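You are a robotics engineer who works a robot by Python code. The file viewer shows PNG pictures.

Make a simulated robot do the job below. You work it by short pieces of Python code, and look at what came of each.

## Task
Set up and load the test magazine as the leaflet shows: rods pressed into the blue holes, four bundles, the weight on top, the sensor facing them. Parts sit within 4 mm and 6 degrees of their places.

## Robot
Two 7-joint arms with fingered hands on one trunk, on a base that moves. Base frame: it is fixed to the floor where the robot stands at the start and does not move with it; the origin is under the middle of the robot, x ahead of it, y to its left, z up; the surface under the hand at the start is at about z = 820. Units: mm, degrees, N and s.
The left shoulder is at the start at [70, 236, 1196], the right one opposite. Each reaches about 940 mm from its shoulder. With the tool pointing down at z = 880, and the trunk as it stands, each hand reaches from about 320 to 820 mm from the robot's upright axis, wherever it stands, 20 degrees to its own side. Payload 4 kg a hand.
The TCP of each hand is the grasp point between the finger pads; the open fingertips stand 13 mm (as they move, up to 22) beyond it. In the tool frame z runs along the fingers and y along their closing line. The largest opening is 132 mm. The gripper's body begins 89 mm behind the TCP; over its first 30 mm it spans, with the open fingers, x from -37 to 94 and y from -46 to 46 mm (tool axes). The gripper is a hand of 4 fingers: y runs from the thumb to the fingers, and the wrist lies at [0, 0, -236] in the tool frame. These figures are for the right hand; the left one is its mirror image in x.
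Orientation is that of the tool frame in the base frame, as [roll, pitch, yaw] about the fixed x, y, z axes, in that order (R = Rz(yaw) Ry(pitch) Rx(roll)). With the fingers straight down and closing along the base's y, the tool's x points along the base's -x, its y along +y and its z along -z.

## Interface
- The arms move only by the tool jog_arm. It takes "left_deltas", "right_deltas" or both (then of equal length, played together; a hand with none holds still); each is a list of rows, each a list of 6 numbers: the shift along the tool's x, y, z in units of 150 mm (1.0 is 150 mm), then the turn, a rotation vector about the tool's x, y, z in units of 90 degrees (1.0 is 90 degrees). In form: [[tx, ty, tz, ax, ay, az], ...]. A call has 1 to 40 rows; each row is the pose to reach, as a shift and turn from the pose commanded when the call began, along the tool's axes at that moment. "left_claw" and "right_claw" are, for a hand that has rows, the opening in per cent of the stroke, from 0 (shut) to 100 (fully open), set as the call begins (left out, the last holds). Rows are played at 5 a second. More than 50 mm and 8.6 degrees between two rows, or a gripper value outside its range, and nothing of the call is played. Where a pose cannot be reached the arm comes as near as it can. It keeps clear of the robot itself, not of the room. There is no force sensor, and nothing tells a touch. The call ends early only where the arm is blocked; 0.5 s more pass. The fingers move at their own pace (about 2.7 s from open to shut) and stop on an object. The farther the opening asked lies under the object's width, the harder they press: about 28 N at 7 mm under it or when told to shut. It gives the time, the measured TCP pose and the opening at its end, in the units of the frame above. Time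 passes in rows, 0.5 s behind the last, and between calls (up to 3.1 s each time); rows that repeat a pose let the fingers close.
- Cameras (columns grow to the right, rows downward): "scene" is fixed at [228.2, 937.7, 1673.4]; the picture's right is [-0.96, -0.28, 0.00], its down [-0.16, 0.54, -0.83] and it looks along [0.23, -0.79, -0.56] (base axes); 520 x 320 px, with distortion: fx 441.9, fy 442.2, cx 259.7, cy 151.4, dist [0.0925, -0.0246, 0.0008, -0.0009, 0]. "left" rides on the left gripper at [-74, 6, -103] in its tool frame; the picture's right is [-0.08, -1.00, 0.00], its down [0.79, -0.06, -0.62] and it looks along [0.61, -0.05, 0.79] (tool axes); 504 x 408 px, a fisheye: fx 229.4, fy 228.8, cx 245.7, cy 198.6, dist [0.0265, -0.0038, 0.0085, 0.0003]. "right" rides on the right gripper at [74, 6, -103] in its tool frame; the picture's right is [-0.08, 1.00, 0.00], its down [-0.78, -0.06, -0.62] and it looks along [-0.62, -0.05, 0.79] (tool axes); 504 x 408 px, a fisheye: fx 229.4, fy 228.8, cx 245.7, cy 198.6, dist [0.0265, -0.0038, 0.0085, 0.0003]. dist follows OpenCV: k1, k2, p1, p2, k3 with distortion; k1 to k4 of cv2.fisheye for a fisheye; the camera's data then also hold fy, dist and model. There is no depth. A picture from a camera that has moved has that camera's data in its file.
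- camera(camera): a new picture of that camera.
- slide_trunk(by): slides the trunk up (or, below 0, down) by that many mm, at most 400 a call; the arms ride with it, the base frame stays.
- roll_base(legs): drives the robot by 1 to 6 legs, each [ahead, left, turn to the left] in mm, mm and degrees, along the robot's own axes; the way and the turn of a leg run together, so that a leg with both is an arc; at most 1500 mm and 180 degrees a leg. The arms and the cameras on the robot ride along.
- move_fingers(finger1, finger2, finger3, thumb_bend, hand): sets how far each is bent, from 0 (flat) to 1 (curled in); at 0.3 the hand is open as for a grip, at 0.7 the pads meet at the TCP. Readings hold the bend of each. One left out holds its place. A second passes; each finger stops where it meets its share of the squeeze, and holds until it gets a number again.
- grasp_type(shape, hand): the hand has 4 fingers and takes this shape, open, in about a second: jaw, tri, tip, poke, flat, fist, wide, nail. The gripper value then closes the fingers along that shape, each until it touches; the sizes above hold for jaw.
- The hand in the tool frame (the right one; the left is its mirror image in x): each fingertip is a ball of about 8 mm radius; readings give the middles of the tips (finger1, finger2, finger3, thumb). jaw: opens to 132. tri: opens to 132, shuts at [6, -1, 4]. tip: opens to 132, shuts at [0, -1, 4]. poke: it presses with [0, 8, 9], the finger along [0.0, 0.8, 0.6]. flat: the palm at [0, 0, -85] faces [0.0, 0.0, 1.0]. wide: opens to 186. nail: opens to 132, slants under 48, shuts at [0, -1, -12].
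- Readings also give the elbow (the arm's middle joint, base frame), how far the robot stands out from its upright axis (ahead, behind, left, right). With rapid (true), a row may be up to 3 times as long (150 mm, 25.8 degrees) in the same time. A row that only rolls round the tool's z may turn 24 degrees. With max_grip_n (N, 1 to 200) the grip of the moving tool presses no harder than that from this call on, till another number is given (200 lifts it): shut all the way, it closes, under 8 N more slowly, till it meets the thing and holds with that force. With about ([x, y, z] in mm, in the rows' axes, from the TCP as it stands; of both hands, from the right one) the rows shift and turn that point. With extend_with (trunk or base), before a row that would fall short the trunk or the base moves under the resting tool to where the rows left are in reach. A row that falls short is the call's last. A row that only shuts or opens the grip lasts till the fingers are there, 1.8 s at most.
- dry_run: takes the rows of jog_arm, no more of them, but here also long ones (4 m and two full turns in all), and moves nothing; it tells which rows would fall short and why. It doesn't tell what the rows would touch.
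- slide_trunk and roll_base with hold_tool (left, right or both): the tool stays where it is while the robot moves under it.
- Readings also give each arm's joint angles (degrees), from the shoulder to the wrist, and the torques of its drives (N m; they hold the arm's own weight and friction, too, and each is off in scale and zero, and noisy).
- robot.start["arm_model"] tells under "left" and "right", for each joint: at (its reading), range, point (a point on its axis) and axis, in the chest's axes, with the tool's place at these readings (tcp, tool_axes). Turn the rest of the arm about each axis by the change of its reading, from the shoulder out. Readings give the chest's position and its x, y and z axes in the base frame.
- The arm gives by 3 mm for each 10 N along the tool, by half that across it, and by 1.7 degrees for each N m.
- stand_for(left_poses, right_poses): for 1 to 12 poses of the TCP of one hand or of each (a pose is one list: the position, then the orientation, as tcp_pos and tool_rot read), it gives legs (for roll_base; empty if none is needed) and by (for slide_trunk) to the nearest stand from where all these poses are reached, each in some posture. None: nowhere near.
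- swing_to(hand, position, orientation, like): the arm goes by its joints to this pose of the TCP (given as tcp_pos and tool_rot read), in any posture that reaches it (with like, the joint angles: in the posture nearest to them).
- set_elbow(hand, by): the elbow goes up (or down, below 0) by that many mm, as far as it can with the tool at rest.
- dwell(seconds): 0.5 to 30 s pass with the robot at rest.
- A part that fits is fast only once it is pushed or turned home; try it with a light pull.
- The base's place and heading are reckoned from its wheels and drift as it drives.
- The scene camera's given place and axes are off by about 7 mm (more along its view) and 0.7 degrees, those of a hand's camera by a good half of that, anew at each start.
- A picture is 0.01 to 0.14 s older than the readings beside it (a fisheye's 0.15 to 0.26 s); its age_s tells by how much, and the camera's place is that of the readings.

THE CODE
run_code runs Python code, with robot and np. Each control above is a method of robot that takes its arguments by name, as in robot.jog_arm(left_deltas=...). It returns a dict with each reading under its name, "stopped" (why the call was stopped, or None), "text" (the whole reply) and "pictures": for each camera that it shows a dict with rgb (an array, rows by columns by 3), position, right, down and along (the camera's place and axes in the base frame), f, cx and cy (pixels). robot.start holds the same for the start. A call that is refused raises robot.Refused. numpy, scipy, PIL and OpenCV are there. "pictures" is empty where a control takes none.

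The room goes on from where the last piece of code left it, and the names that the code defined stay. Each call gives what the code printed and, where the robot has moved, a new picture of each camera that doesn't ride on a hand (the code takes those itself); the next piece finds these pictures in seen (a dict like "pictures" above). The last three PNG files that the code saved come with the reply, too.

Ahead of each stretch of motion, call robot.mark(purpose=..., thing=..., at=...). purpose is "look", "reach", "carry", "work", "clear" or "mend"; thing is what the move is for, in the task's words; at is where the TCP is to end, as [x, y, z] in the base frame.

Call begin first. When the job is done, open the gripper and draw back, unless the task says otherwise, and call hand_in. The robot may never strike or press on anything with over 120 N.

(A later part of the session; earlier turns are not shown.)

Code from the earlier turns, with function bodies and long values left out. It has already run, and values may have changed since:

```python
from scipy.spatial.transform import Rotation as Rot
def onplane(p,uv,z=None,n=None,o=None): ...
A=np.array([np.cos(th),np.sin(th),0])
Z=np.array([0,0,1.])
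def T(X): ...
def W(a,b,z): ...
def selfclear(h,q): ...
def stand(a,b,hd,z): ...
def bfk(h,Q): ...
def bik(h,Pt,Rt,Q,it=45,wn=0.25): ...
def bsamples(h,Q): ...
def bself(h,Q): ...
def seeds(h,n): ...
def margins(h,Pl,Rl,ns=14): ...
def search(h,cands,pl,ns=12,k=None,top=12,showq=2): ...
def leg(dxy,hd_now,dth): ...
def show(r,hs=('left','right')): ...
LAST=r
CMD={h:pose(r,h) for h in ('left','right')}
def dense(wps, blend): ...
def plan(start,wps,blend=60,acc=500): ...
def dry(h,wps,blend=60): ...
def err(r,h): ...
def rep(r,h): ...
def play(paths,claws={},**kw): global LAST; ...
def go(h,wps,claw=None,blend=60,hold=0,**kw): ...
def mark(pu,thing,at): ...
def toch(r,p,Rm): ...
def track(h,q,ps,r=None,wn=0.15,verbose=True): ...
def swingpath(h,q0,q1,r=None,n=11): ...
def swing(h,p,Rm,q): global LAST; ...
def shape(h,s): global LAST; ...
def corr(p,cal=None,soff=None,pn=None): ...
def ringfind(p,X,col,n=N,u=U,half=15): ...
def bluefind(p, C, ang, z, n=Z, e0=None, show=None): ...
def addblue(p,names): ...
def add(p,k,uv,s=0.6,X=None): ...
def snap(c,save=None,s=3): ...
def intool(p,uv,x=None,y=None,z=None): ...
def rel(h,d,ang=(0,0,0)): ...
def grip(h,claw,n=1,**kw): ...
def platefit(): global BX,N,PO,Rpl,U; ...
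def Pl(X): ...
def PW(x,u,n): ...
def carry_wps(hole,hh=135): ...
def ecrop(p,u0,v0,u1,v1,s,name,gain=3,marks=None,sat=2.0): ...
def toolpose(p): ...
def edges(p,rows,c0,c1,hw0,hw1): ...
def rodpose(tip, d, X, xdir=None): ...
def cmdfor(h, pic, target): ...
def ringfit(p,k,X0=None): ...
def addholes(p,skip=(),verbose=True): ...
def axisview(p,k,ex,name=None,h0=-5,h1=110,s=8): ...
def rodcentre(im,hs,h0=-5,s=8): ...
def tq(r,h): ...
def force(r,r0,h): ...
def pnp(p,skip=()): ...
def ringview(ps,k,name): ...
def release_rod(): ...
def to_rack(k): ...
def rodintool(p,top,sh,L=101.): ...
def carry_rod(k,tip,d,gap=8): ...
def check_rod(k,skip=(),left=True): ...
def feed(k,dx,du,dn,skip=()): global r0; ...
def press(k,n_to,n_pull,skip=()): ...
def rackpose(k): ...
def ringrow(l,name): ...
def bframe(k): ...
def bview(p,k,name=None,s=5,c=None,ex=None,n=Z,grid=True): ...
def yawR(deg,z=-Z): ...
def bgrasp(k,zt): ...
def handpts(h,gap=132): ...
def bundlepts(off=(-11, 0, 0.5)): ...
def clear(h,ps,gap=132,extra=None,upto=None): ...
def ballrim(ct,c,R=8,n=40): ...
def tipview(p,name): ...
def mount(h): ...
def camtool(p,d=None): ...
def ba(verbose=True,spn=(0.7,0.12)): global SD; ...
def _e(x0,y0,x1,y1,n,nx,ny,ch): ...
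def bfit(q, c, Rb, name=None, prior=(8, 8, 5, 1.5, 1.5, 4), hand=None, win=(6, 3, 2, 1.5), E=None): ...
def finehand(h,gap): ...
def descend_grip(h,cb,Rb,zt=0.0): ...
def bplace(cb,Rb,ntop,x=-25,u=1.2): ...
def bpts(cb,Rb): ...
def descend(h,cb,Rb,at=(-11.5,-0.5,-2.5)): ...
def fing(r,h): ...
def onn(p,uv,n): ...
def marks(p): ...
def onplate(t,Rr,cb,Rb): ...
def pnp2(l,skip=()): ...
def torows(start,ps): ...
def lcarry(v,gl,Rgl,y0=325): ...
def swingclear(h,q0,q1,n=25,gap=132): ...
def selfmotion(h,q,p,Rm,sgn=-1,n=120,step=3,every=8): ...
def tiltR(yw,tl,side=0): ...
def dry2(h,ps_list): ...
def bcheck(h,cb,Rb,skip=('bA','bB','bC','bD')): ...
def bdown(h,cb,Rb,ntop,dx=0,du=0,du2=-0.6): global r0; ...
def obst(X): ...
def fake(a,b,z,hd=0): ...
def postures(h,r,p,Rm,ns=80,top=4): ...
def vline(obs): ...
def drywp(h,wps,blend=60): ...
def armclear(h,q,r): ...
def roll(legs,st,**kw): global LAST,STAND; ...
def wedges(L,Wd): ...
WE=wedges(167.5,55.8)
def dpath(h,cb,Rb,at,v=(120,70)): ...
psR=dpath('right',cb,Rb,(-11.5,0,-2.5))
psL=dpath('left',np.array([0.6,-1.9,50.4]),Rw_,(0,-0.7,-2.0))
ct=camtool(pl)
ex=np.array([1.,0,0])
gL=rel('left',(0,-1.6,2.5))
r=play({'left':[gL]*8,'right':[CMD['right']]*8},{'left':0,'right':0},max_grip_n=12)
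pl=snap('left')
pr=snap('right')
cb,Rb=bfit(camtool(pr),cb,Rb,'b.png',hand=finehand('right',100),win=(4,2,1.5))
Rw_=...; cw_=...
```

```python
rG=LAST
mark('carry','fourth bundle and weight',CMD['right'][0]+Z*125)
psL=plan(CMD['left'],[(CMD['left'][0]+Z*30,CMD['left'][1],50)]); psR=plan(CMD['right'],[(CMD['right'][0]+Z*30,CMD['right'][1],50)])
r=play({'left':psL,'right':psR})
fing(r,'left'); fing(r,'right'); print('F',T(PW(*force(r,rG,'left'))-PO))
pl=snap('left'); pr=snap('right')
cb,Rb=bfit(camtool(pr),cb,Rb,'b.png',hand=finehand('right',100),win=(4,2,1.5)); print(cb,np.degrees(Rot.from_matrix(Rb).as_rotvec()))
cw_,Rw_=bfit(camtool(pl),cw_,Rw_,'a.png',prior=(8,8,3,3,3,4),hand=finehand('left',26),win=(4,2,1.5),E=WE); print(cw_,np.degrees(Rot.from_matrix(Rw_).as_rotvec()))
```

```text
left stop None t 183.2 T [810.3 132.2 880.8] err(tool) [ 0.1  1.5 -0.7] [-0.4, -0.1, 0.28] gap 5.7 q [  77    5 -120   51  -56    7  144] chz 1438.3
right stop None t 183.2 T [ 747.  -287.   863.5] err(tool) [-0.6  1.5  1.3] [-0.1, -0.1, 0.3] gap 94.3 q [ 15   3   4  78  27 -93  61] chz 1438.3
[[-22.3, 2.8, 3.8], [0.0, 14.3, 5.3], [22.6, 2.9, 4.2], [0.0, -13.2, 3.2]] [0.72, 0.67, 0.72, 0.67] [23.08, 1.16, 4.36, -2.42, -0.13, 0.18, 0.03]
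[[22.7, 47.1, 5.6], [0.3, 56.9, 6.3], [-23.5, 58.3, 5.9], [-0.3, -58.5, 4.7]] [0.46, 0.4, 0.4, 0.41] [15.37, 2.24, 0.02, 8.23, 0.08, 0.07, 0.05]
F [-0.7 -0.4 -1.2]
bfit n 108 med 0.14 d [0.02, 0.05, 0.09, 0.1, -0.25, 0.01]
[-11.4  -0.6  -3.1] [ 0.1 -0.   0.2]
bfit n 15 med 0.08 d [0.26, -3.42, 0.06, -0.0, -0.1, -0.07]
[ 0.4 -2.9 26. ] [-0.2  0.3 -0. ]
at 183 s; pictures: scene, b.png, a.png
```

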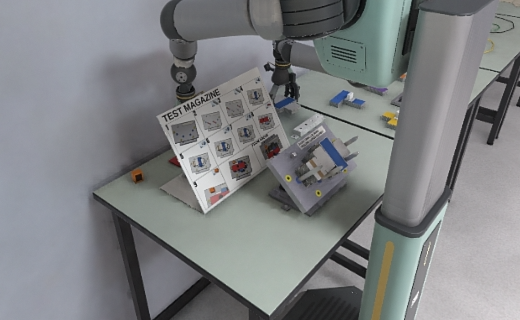

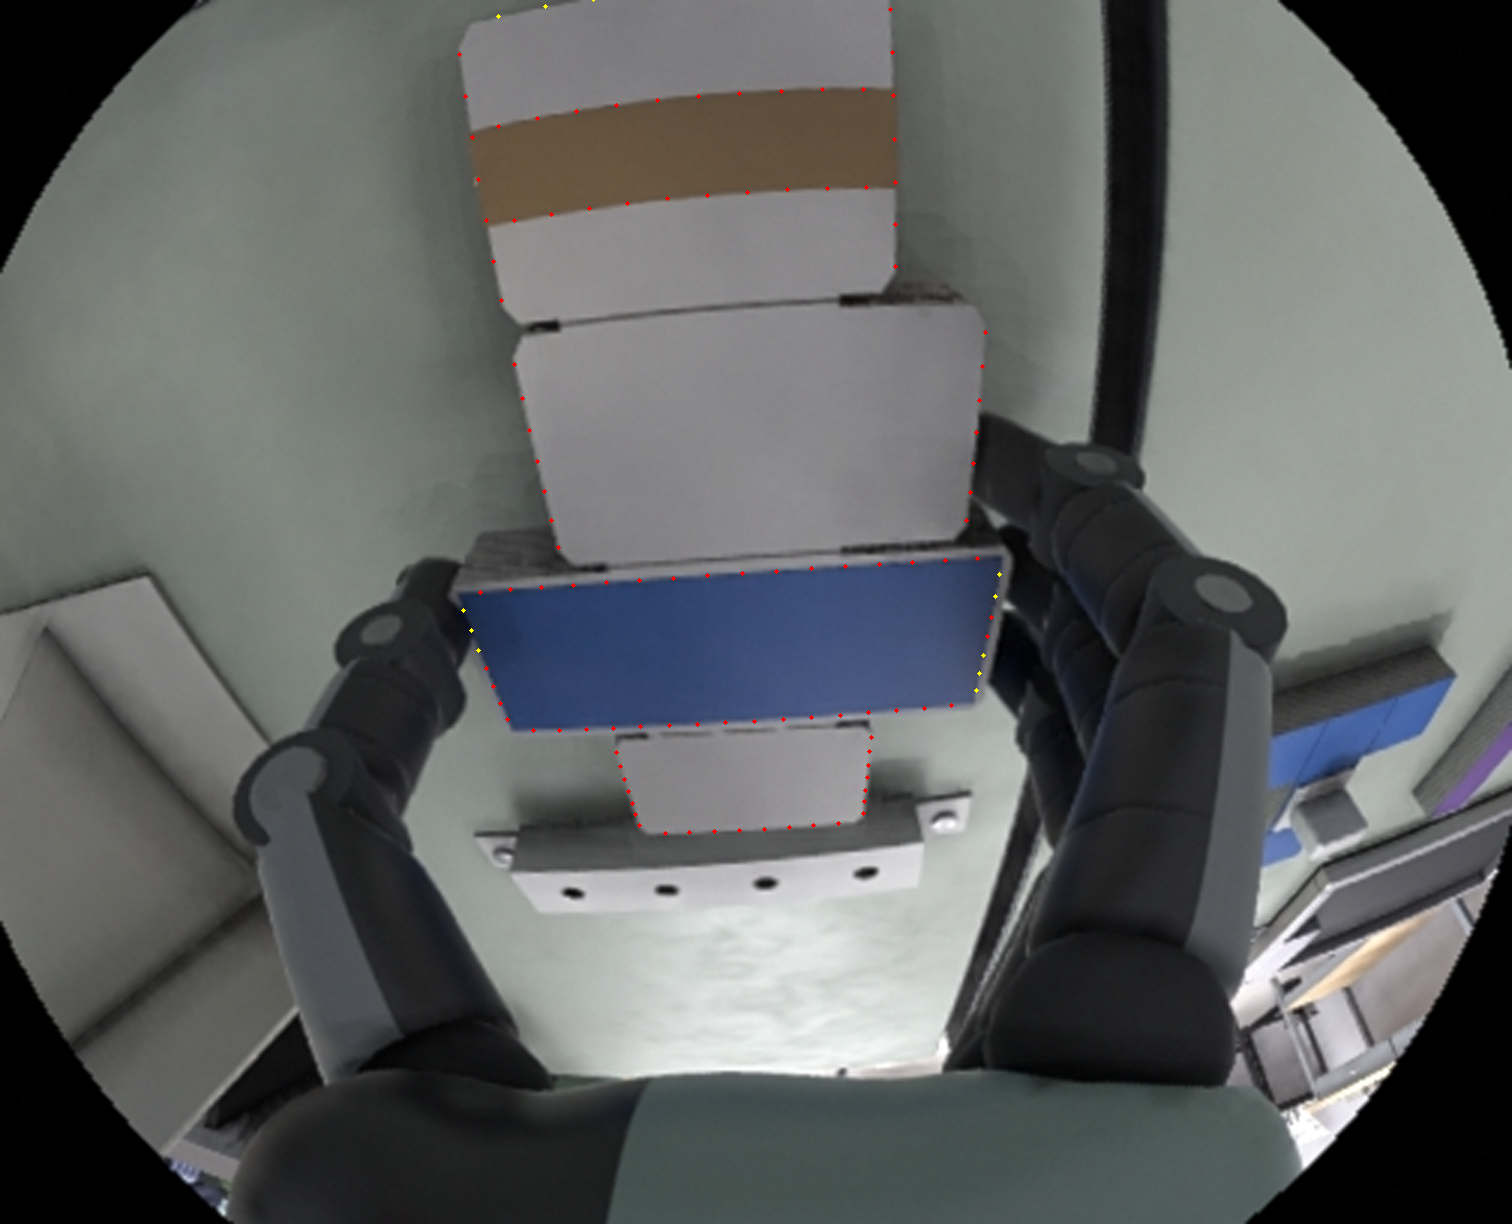

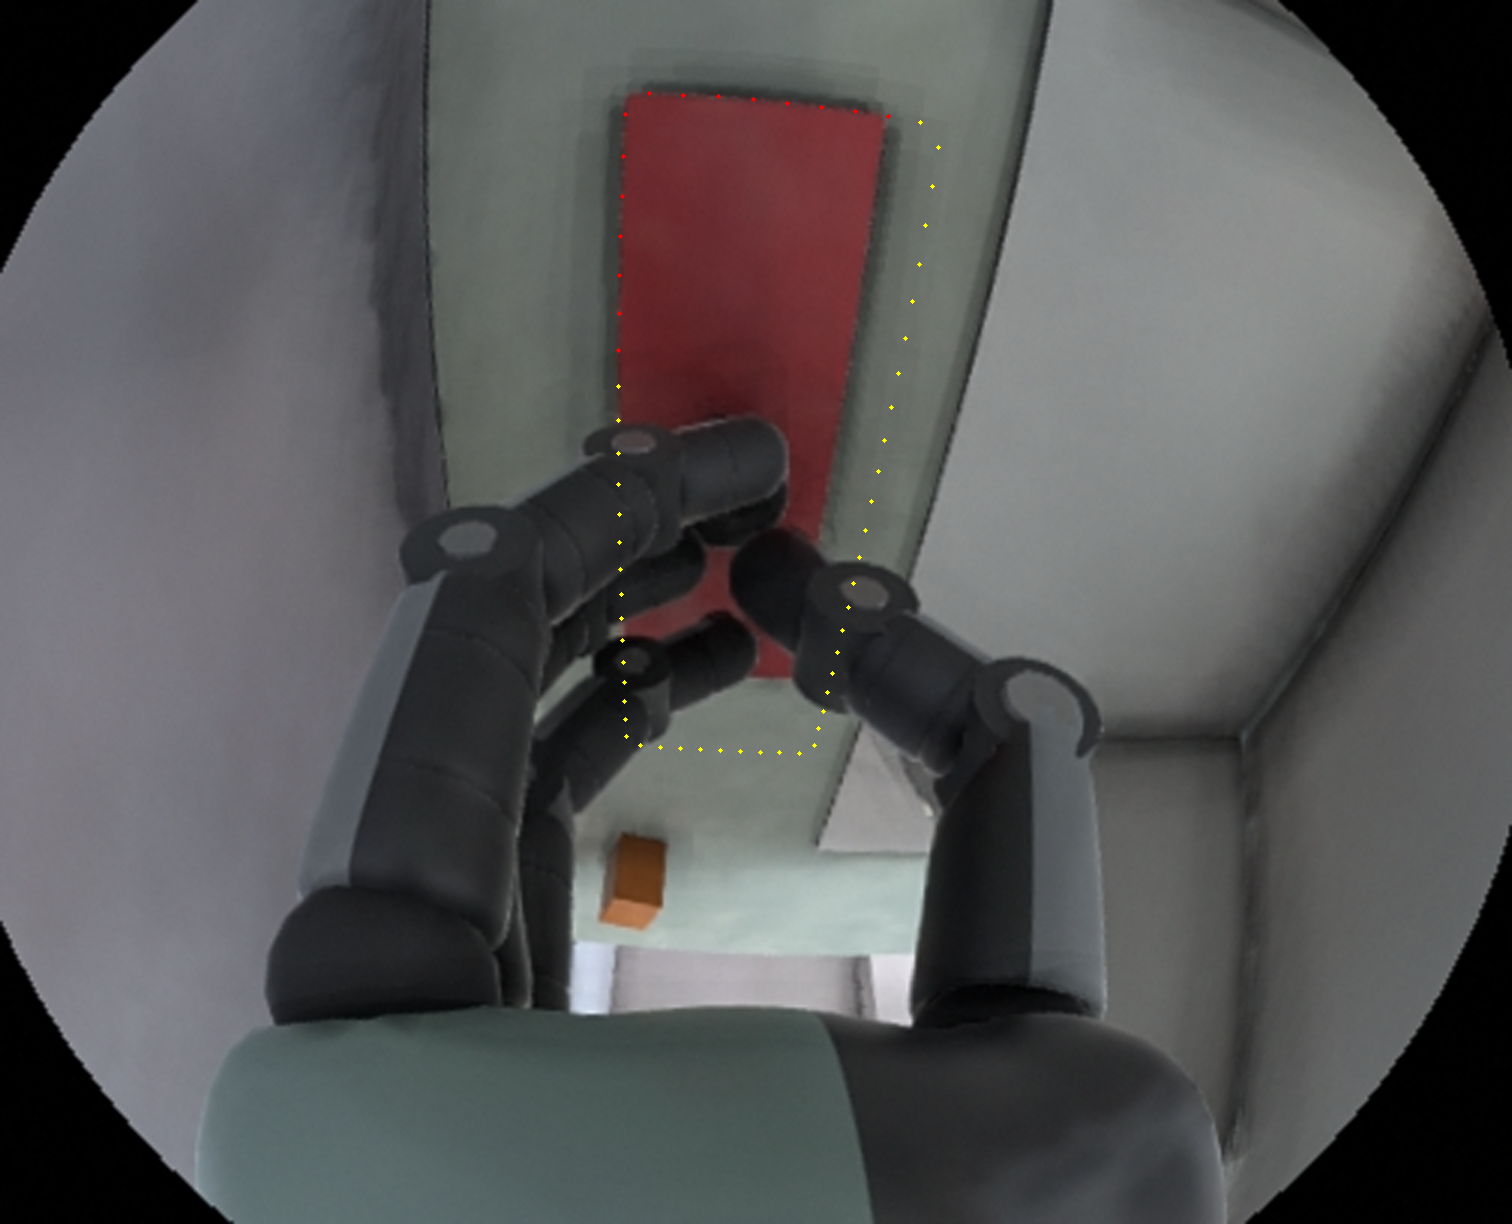

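```python
rc=robot.camera(camera='left'); print({k:v for k,v in rc.items() if k!='pictures'})
pl=snap('left')
cw_,Rw_=bfit(camtool(pl),np.array([0,-0.5,56]),np.eye(3),'a.png',prior=(8,8,3,0.5,0.5,4),hand=finehand('left',6),win=(4,2,1.5),E=WE); print(cw_,np.degrees(Rot.from_matrix(Rw_).as_rotvec()))
```

```text
{'stopped': None, 'text': 'taken', 'taken': ''}
bfit n 36 med 0.07 d [-1.08, 2.07, 0.3, 0.03, 0.12, -0.04]
[-1.1  1.6 56.3] [ 0.   0.1 -0. ]
at 183 s; pictures: a.png
```

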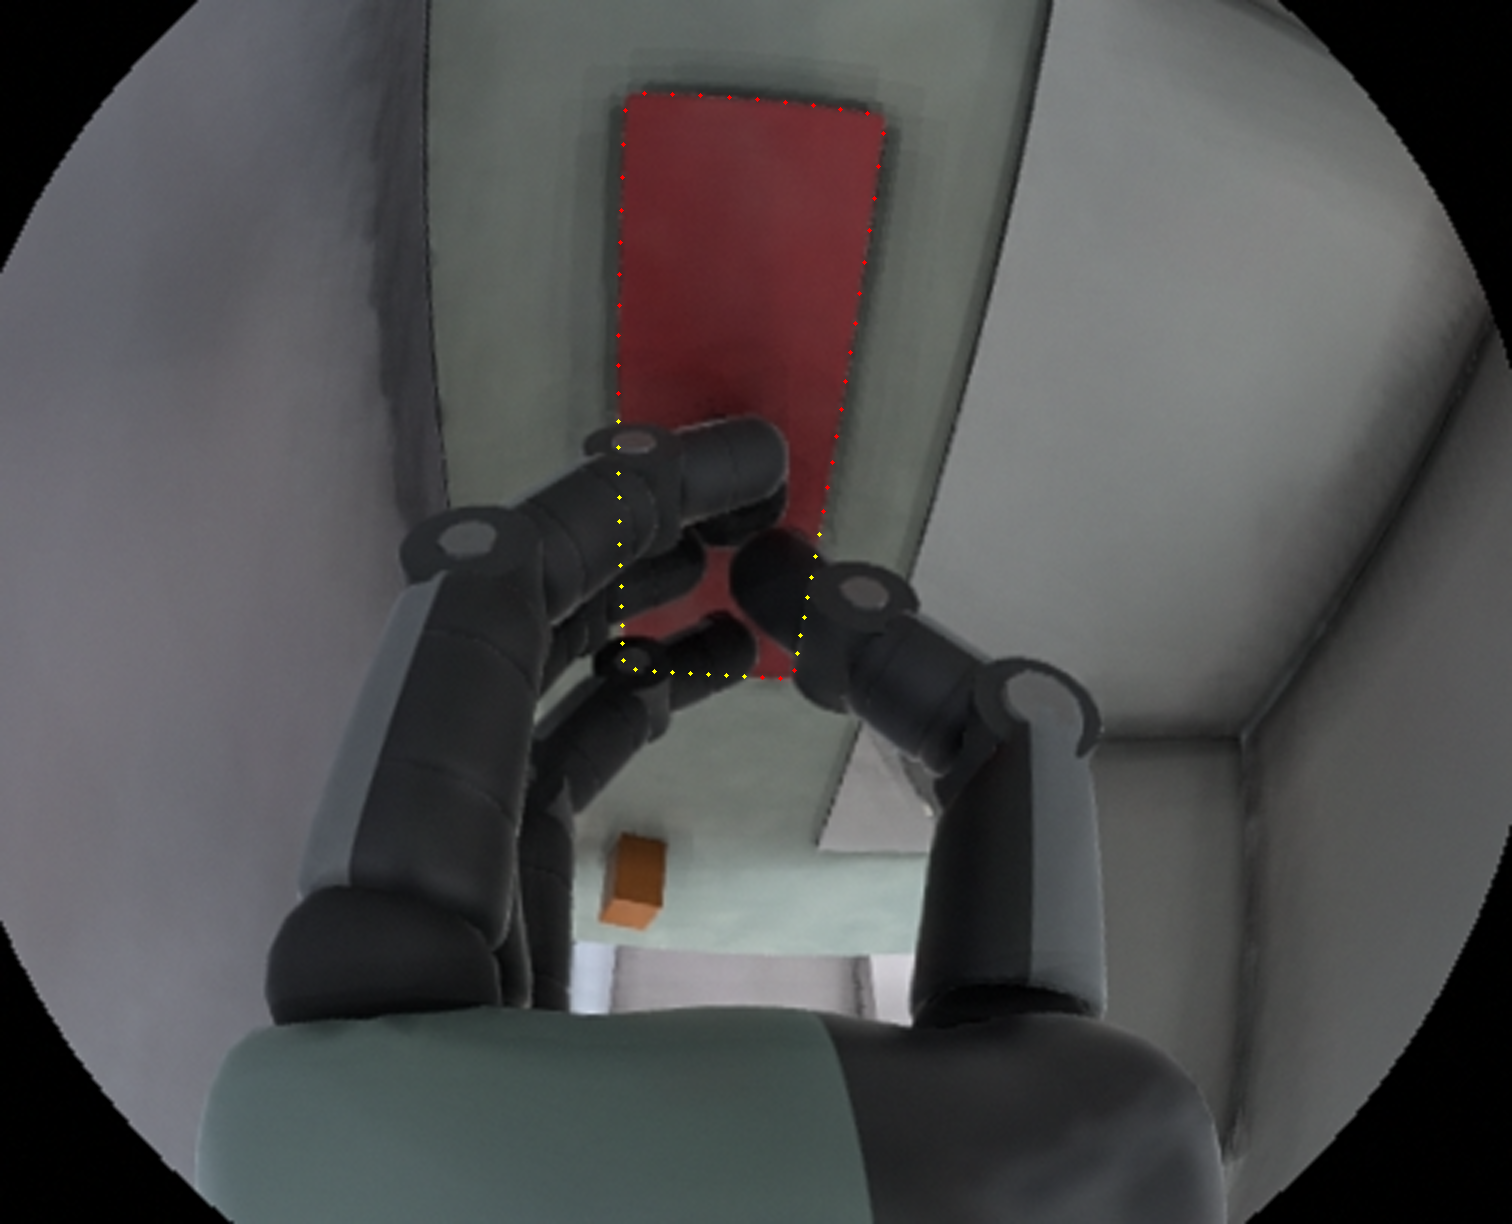

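```python
p2,R2_=rel('left',cw_-np.array([0,1.0,16.0]))
mark('mend','weight',p2)
c,Rc_=CMD['left']; ps=[(c+(p2-c)*np.array([1,1,0])*s_+Z*(-2*s_),Rc_) for s_ in (0.3,0.6,1.0)]
ps+=plan(ps[-1],[(p2,R2_,55)])
print(dry2('left',ps))
r=play({'left':ps},{'left':38},max_grip_n=22)
print(T(np.array(r['left_elbow'])),armclear('left',np.array(r['left_joint angles']),r)); fing(r,'left')
pl=snap('left')
cw_,Rw_=bfit(camtool(pl),np.array([0,0,16]),np.eye(3),'a.png',prior=(8,8,3,0.5,0.5,4),hand=finehand('left',50),win=(4,2,1.5),E=WE); print(cw_,np.degrees(Rot.from_matrix(Rw_).as_rotvec()))
```

```text
every row is in reach
left stop None t 185.9 T [809.8 131.3 840.6] err(tool) [ 0.3  0.3 -0.8] [-0.3, -0.1, 0.28] gap 49.1 q [  71    0 -122   40  -53   10  140] chz 1438.3
[ 599.6  253.4 1311.6] {'plate': 290, 'rods': 363, 'leaf': 31, 'table': 87, 'wall': 35}
[[-22.7, 33.2, 4.3], [0.4, 32.9, 5.2], [22.5, 33.4, 4.7], [-0.1, -35.1, 3.9]] [0.55, 0.55, 0.55, 0.55] [23.54, 1.29, 3.61, -2.54, 0.07, 0.01, 0.09]
bfit n 51 med 0.1 d [-0.71, 1.62, 2.47, -0.03, 0.33, -0.1]
[-0.7  1.6 18.5] [-0.   0.3 -0.1]
at 186 s; pictures: scene, a.png
```

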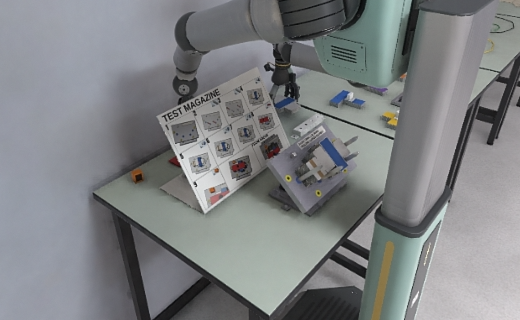

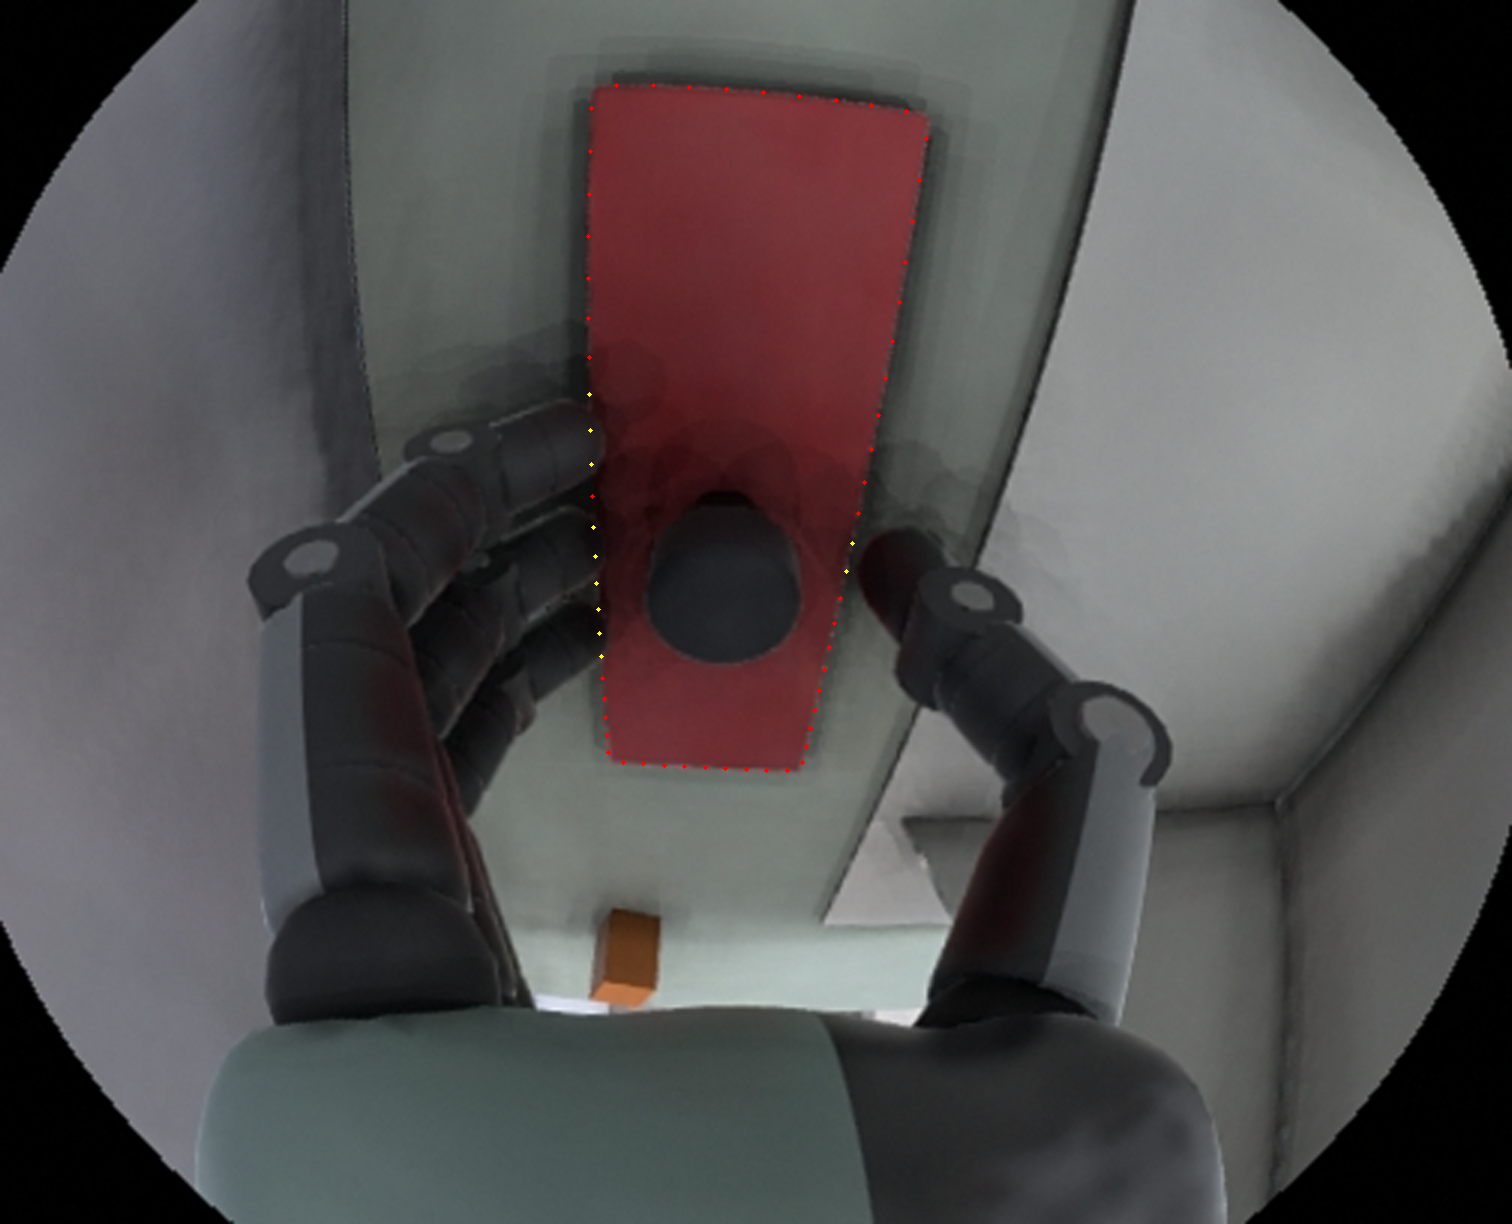

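```python
pl=snap('left')
cw_,Rw_=bfit(camtool(pl),cw_,Rw_,None,prior=(8,8,3,0.5,0.5,4),hand=finehand('left',50),win=(4,2,1.5),E=WE); print(cw_,np.degrees(Rot.from_matrix(Rw_).as_rotvec()))
dz=float(np.clip(cw_[2]-15.0,0,4))
gL=rel('left',(cw_[0],0,dz))
r=play({'left':[gL]*8},{'left':0},max_grip_n=22); fing(r,'left')
```

```text
bfit n 51 med 0.09 d [-0.03, -0.01, 0.07, 0.01, 0.06, 0.01]
[-0.7  1.6 18.5] [-0.   0.4 -0.1]
left stop None t 187.6 T [810.1 129.8 838.9] err(tool) [-0.5  0.5 -2.6] [-0.5, -0.2, 0.28] gap 34.1 q [  71    0 -122   39  -53   10  140] chz 1438.8
[[-22.2, 28.0, 5.2], [-0.3, 28.0, 6.1], [22.8, 28.5, 4.3], [0.1, -25.1, 4.6]] [0.58, 0.58, 0.58, 0.61] [19.77, 0.18, 2.61, -2.21, -0.12, 0.29, 0.02]
at 188 s; pictures: scene
```

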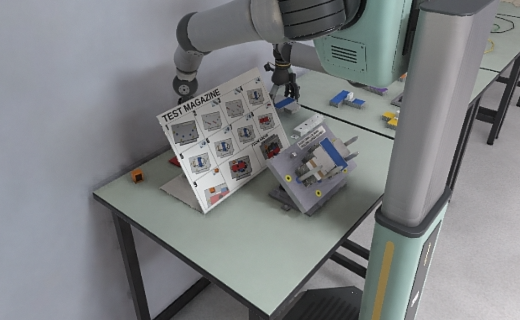

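```python
pl=snap('left')
cw_,Rw_=bfit(camtool(pl),np.array([0,3,15]),np.eye(3),'a.png',prior=(8,8,3,5,5,4),hand=finehand('left',22),win=(6,4,2,1.5),E=WE); print(cw_,np.degrees(Rot.from_matrix(Rw_).as_rotvec()))
```

```text
bfit n 45 med 0.1 d [0.31, -3.26, 0.08, 0.49, 0.41, -0.05]
[ 0.3 -0.3 15.1] [ 0.5  0.4 -0.1]
at 188 s; pictures: a.png
```

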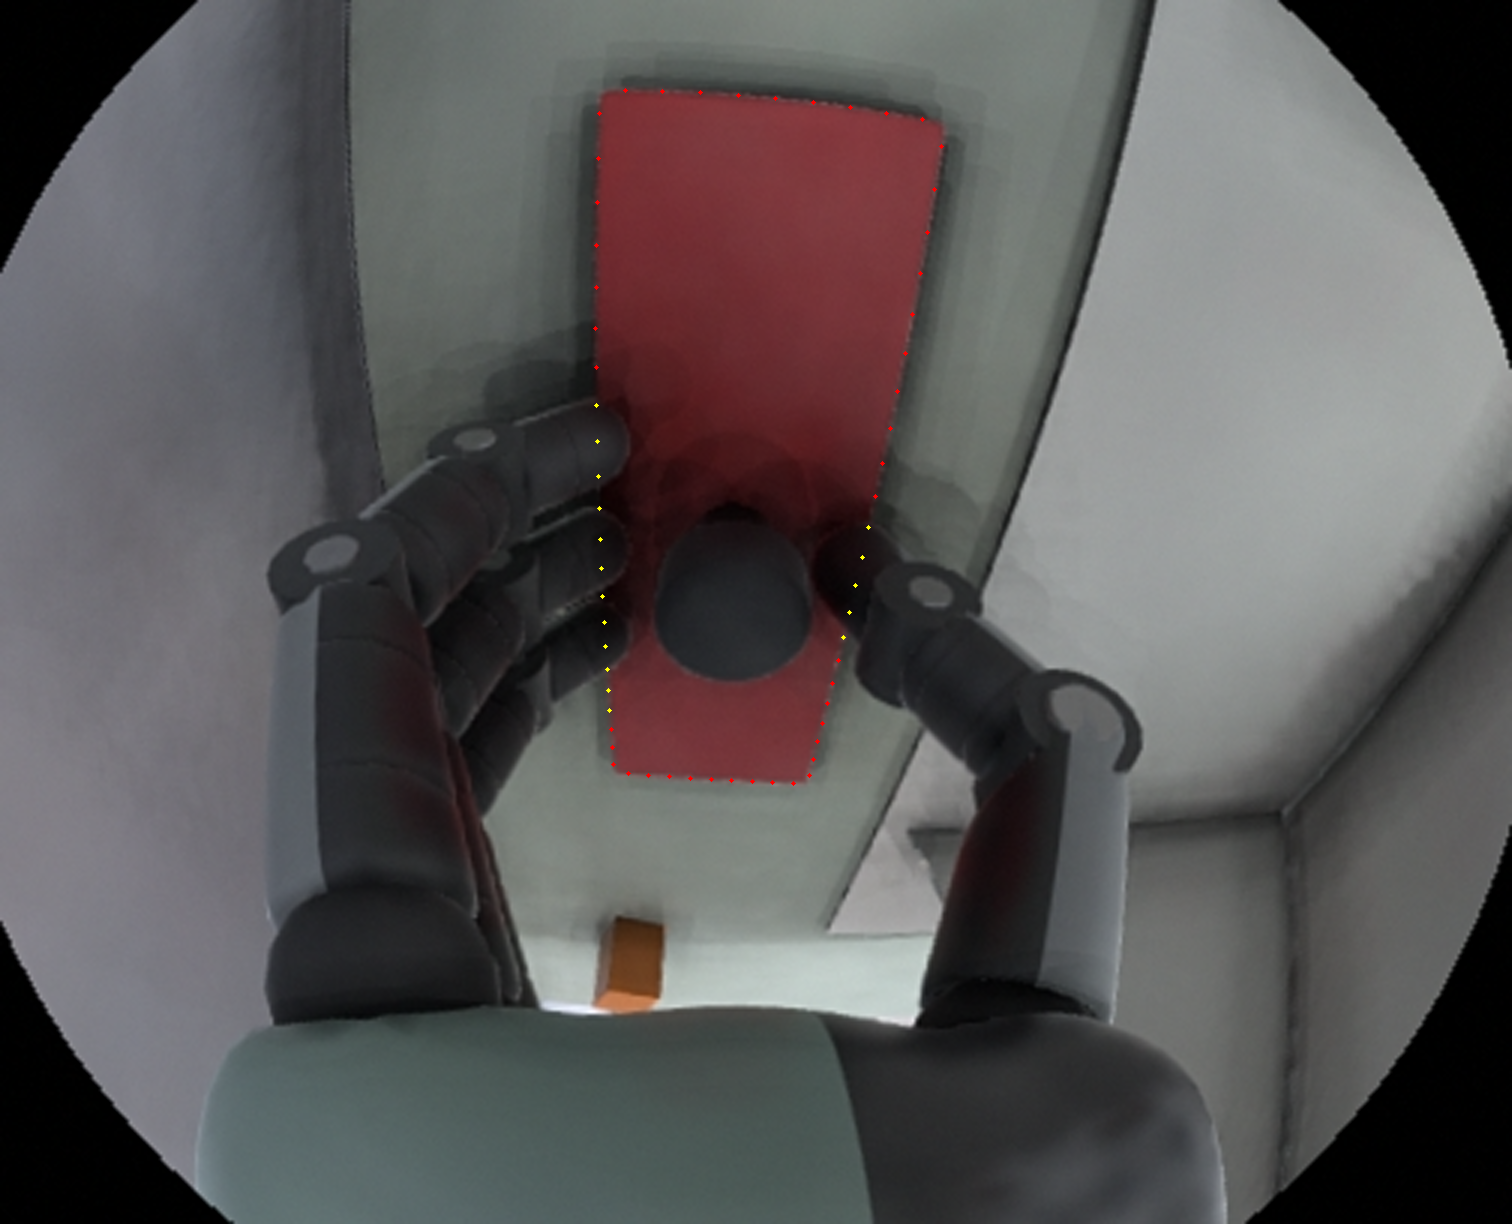

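```python
gL=rel('left',(0,0,-2.6))
r=play({'left':[gL]},{'left':31}); fing(r,'left')
pl=snap('left')
cw_,Rw_=bfit(camtool(pl),np.array([0,0,17]),np.eye(3),None,prior=(8,8,3,5,5,4),hand=finehand('left',36),win=(4,2,1.5),E=WE); print(cw_,np.degrees(Rot.from_matrix(Rw_).as_rotvec()))
```

```text
left stop None t 188.4 T [809.8 130.6 839.6] err(tool) [ 0.3  0.3 -0.7] [-0.3, -0.1, 0.28] gap 40.4 q [  71    0 -122   40  -53   10  140] chz 1438.7
[[-23.2, 28.9, 4.9], [-0.5, 29.7, 5.3], [23.3, 29.1, 5.0], [0.1, -28.9, 3.0]] [0.57, 0.57, 0.57, 0.58] [22.01, 0.17, 2.85, -2.77, -0.17, 0.23, 0.02]
bfit n 47 med 0.1 d [0.22, -0.71, -2.06, 0.26, 0.48, 0.0]
[ 0.2 -0.7 14.9] [0.3 0.5 0. ]
at 188 s; pictures: scene
```

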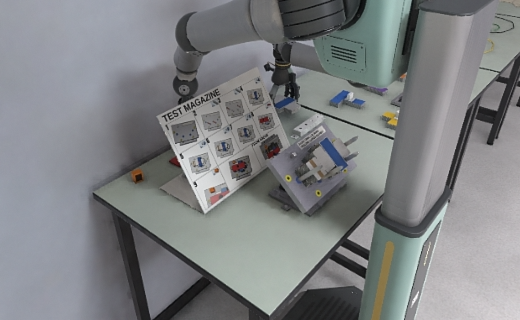

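```python
pl=snap('left')
cw_,Rw_=bfit(camtool(pl),cw_,Rw_,None,prior=(8,8,3,5,5,4),hand=finehand('left',40),win=(4,2,1.5),E=WE); print(cw_,np.degrees(Rot.from_matrix(Rw_).as_rotvec()))
dz=float(np.clip(17.2-cw_[2],0,2.5)); gL=rel('left',(0,0,-dz))
r=play({'left':[gL]*2}); 
r=play({'left':[gL]*8},{'left':0},max_grip_n=22); fing(r,'left')
pl=snap('left')
cw_,Rw_=bfit(camtool(pl),np.array([0,3,15]),np.eye(3),'a.png',prior=(8,8,3,5,5,4),hand=finehand('left',22),win=(6,4,2,1.5),E=WE); print(cw_,np.degrees(Rot.from_matrix(Rw_).as_rotvec()))
```

```text
bfit n 48 med 0.09 d [0.01, -0.03, -0.04, -0.09, -0.05, -0.01]
[ 0.2 -0.7 14.9] [ 0.2  0.4 -0. ]
left stop None t 189.2 T [809.5 129.3 841.9] err(tool) [-1.  -0.  -0.7] [-0.3, -0.1, 0.28] gap 41.5 q [  71    0 -122   41  -53    9  140] chz 1438.8
left stop None t 191.8 T [809.7 129.4 841.6] err(tool) [-1.   0.2 -0.4] [-0.4, -0.0, 0.19] gap 10.5 q [  71    0 -122   41  -53    9  140] chz 1438.8
[[-22.9, -5.2, 0.3], [-0.2, 19.4, 5.8], [23.8, -4.0, 0.7], [0.3, -13.7, 2.3]] [0.76, 0.63, 0.76, 0.65] [23.98, 0.89, 3.45, -3.42, 0.22, 0.01, 0.01]
bfit n 40 med 0.12 d [0.53, 0.54, 0.8, 2.0, 0.48, -0.07]
[ 0.5  3.5 15.8] [ 2.   0.5 -0.1]
at 192 s; pictures: scene, a.png
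```

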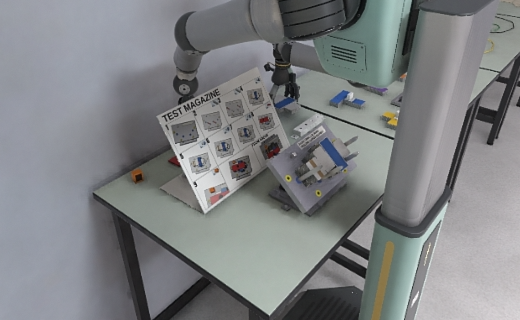

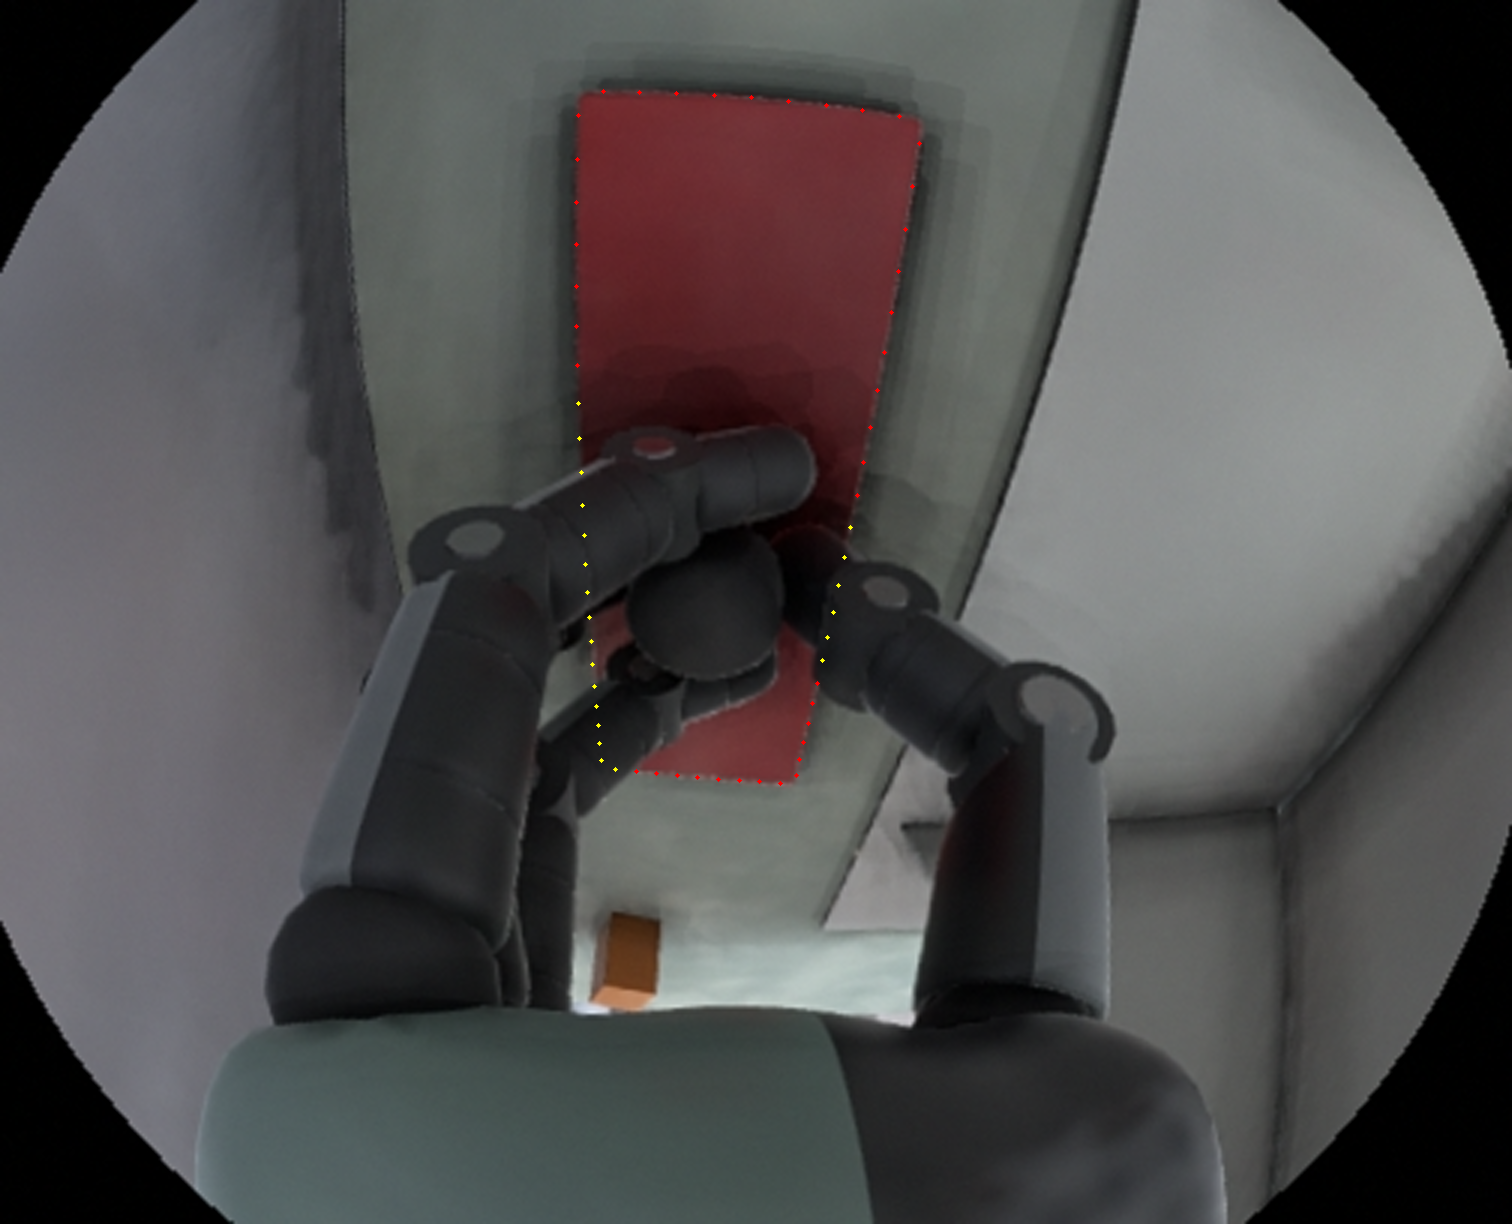

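```python
rG=LAST
mark('carry','weight',W(810,131,1160))
r=go('left',[(CMD['left'][0]+Z*30,CMD['left'][1],45)],hold=1)
fing(r,'left'); print('F',T(PW(*force(r,rG,'left'))-PO))
pl=snap('left')
cw_,Rw_=bfit(camtool(pl),cw_,Rw_,'a.png',prior=(8,8,3,5,5,4),hand=finehand('left',22),win=(6,4,2,1.5),E=WE); print(cw_,np.degrees(Rot.from_matrix(Rw_).as_rotvec()))
```

```text
left stop None t 193.2 T [808.7 131.5 872.2] err(tool) [ 1.2 -0.8 -1. ] [-0.3, -0.1, 0.38] gap 9.8 q [  75    4 -119   49  -56    6  142] chz 1438.7
[[-22.9, -5.2, 0.3], [-0.2, 19.4, 5.8], [23.8, -4.0, 0.7], [0.3, -13.7, 2.3]] [0.76, 0.63, 0.76, 0.66] [25.63, 0.82, 5.04, -2.85, -0.12, 0.14, 0.02]
F [-1.9 -0.1  5.5]
bfit n 39 med 0.09 d [-0.02, 0.48, 0.17, 1.19, -0.15, -0.02]
[ 0.5  4.  16. ] [ 3.2  0.3 -0.1]
at 193 s; pictures: scene, a.png
```

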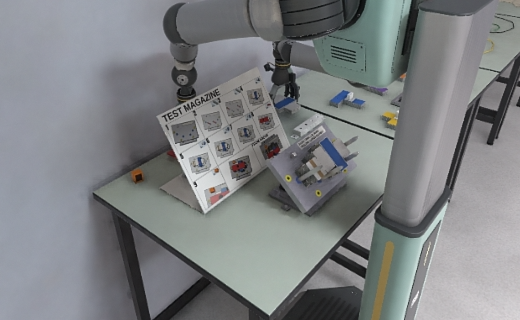

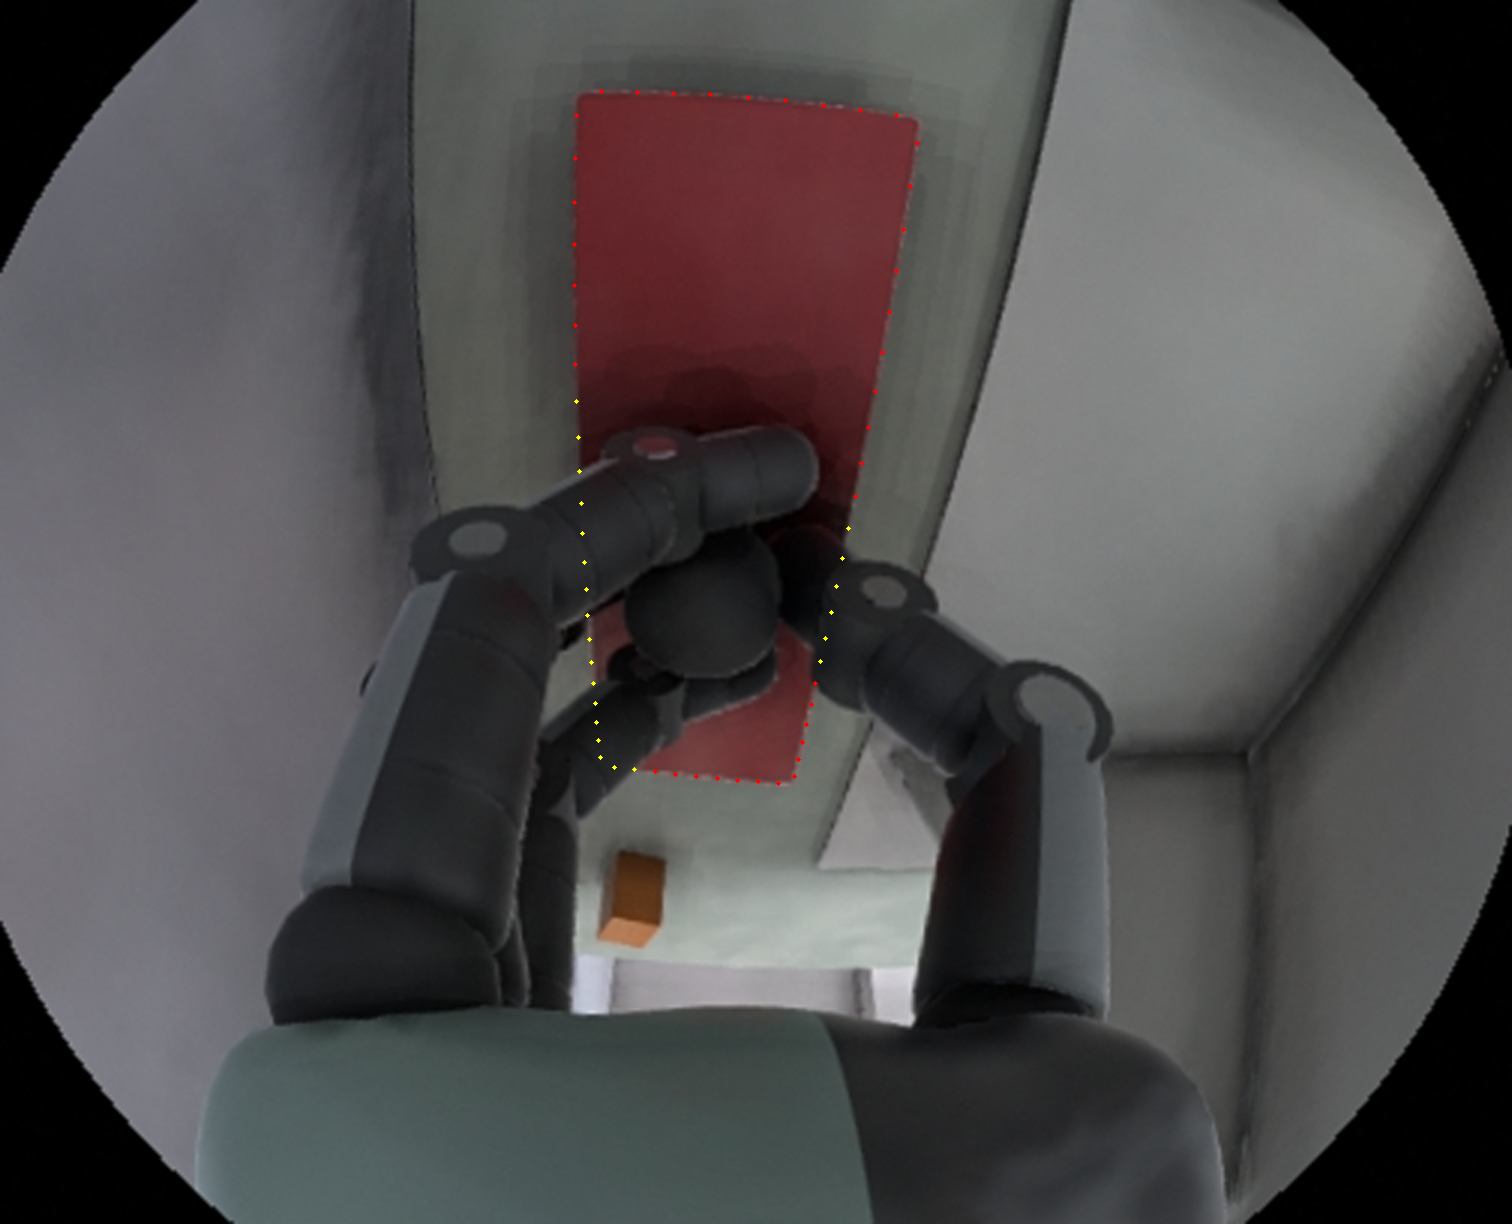

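```python
wl=[(W(808,135,1160),CMD['left'][1],200)]; psL=plan(CMD['left'],wl); print(dry2('left',psL),len(psL))
wr=[(CMD['right'][0]+Z*50,CMD['right'][1],130),(W(735,-285,1010),yawR(45),130)]; psR=plan(CMD['right'],wr); print(dry2('right',psR),len(psR))
clear('right',psR,100,bpts(cb,Rb))
o=track('right',LAST['right_joint angles'],psR); print(armclear('right',o[:,:7],LAST))
```

```text
every row is in reach 10
right hand would fall short: row 14, 15 (row 14: joint 6 at its end (1 is at the shoulder); short by 7.0 mm and 3.0 degrees; another posture of the arm reaches the last pose; with extend_with the robot looks for a place from which the rows are in reach) 15
15 {'hand': {'plate': (259, 14), 'rods': (368, 14), 'leaf': (127, 8), 'table': (39, 0), 'wall': (45, 0)}, 'load': {'plate': (262, 3), 'rods': (360, 2), 'leaf': (131, 14), 'table': (41, 0), 'wall': (42, 0)}}
[[  15    3    4   78   27  -94   61    0  114]
 [  15    5    3   82   27  -99   61    0  118]
 [  15    6    2   85   26 -102   61    0  121]
 [  15    6    2   87   24 -103   59    0  122]
 [  15    6    2   88   22 -105   56    0  122]
 [  14    6    3   90   20 -106   54    0  123]
 [  14    6    3   91   18 -107   51    0  123]
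 [  14    6    4   92   16 -108   49    0  123]
 [  15    6    5   93   14 -109   46    0  122]
 [  15    6    5   95   13 -111   43    0  122]
 [  15    6    6   96   11 -112   40    0  122]
 [  15    6    6   97   10 -113   37    0  122]
 [  15    5    7   98    9 -114   33    0  121]
 [  15    3   11   99    0 -115   35    3  115]
 [  15    3   11  100    0 -115   33    4  115]]
[  15    3   11  100    0 -115   33    4  115]
{'plate': 123, 'rods': 163, 'leaf': 99, 'table': 119, 'wall': 40}
at 193 s; pictures: scene
```

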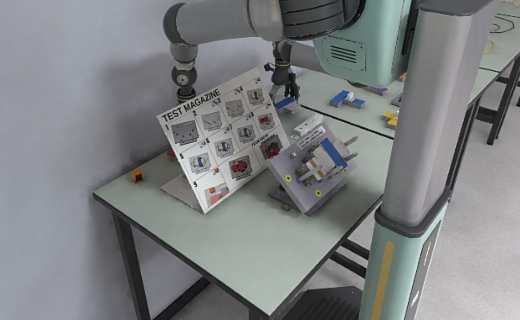

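```python
wr=[(CMD['right'][0]+Z*40,CMD['right'][1],130),(W(738,-285,970),yawR(25,-Z+0.2*A),130)]; psR=plan(CMD['right'],wr); t_=dry2('right',psR); print(t_,len(psR))
if t_.startswith('every'):
    mark('carry','weight and fourth bundle',W(808,135,1160))
    r=play({'left':psL,'right':psR})
    pl=snap('left'); pr=snap('right')
    cb,Rb=bfit(camtool(pr),cb,Rb,None,hand=finehand('right',100),win=(4,2,1.5)); print(cb,np.degrees(Rot.from_matrix(Rb).as_rotvec()))
    cw_,Rw_=bfit(camtool(pl),cw_,Rw_,'a.png',prior=(8,8,3,5,5,4),hand=finehand('left',22),win=(4,2,1.5),E=WE); print(cw_,np.degrees(Rot.from_matrix(Rw_).as_rotvec()))
    print(r['stands out'])
```

```text
every row is in reach 11
left stop None t 195.7 T [ 807.5  135.3 1160.5] err(tool) [ 0.3 -0.5 -0.5] [-0.2, -0.1, 0.38] gap 8.9 q [ 108   15 -113   79  -74   20  154] chz 1435.2
right stop None t 195.7 T [ 738.2 -284.6  969.5] err(tool) [ 0.2 -0.3  0.5] [-0.02, 0.18, 0.19] gap 94.3 q [   7    3    7  104   18 -101   39] chz 1435.2
bfit n 97 med 0.16 d [0.05, 0.06, 0.01, 0.04, -0.01, -0.02]
[-11.4  -0.6  -3.1] [ 0.2 -0.   0.2]
bfit n 39 med 0.1 d [0.02, -0.14, 0.26, 0.07, -0.11, -0.1]
[ 0.5  3.8 16.2] [ 3.3  0.2 -0.2]
[660.0, 288.0, 378.0, 408.0]
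at 196 s; pictures: scene, a.png
```

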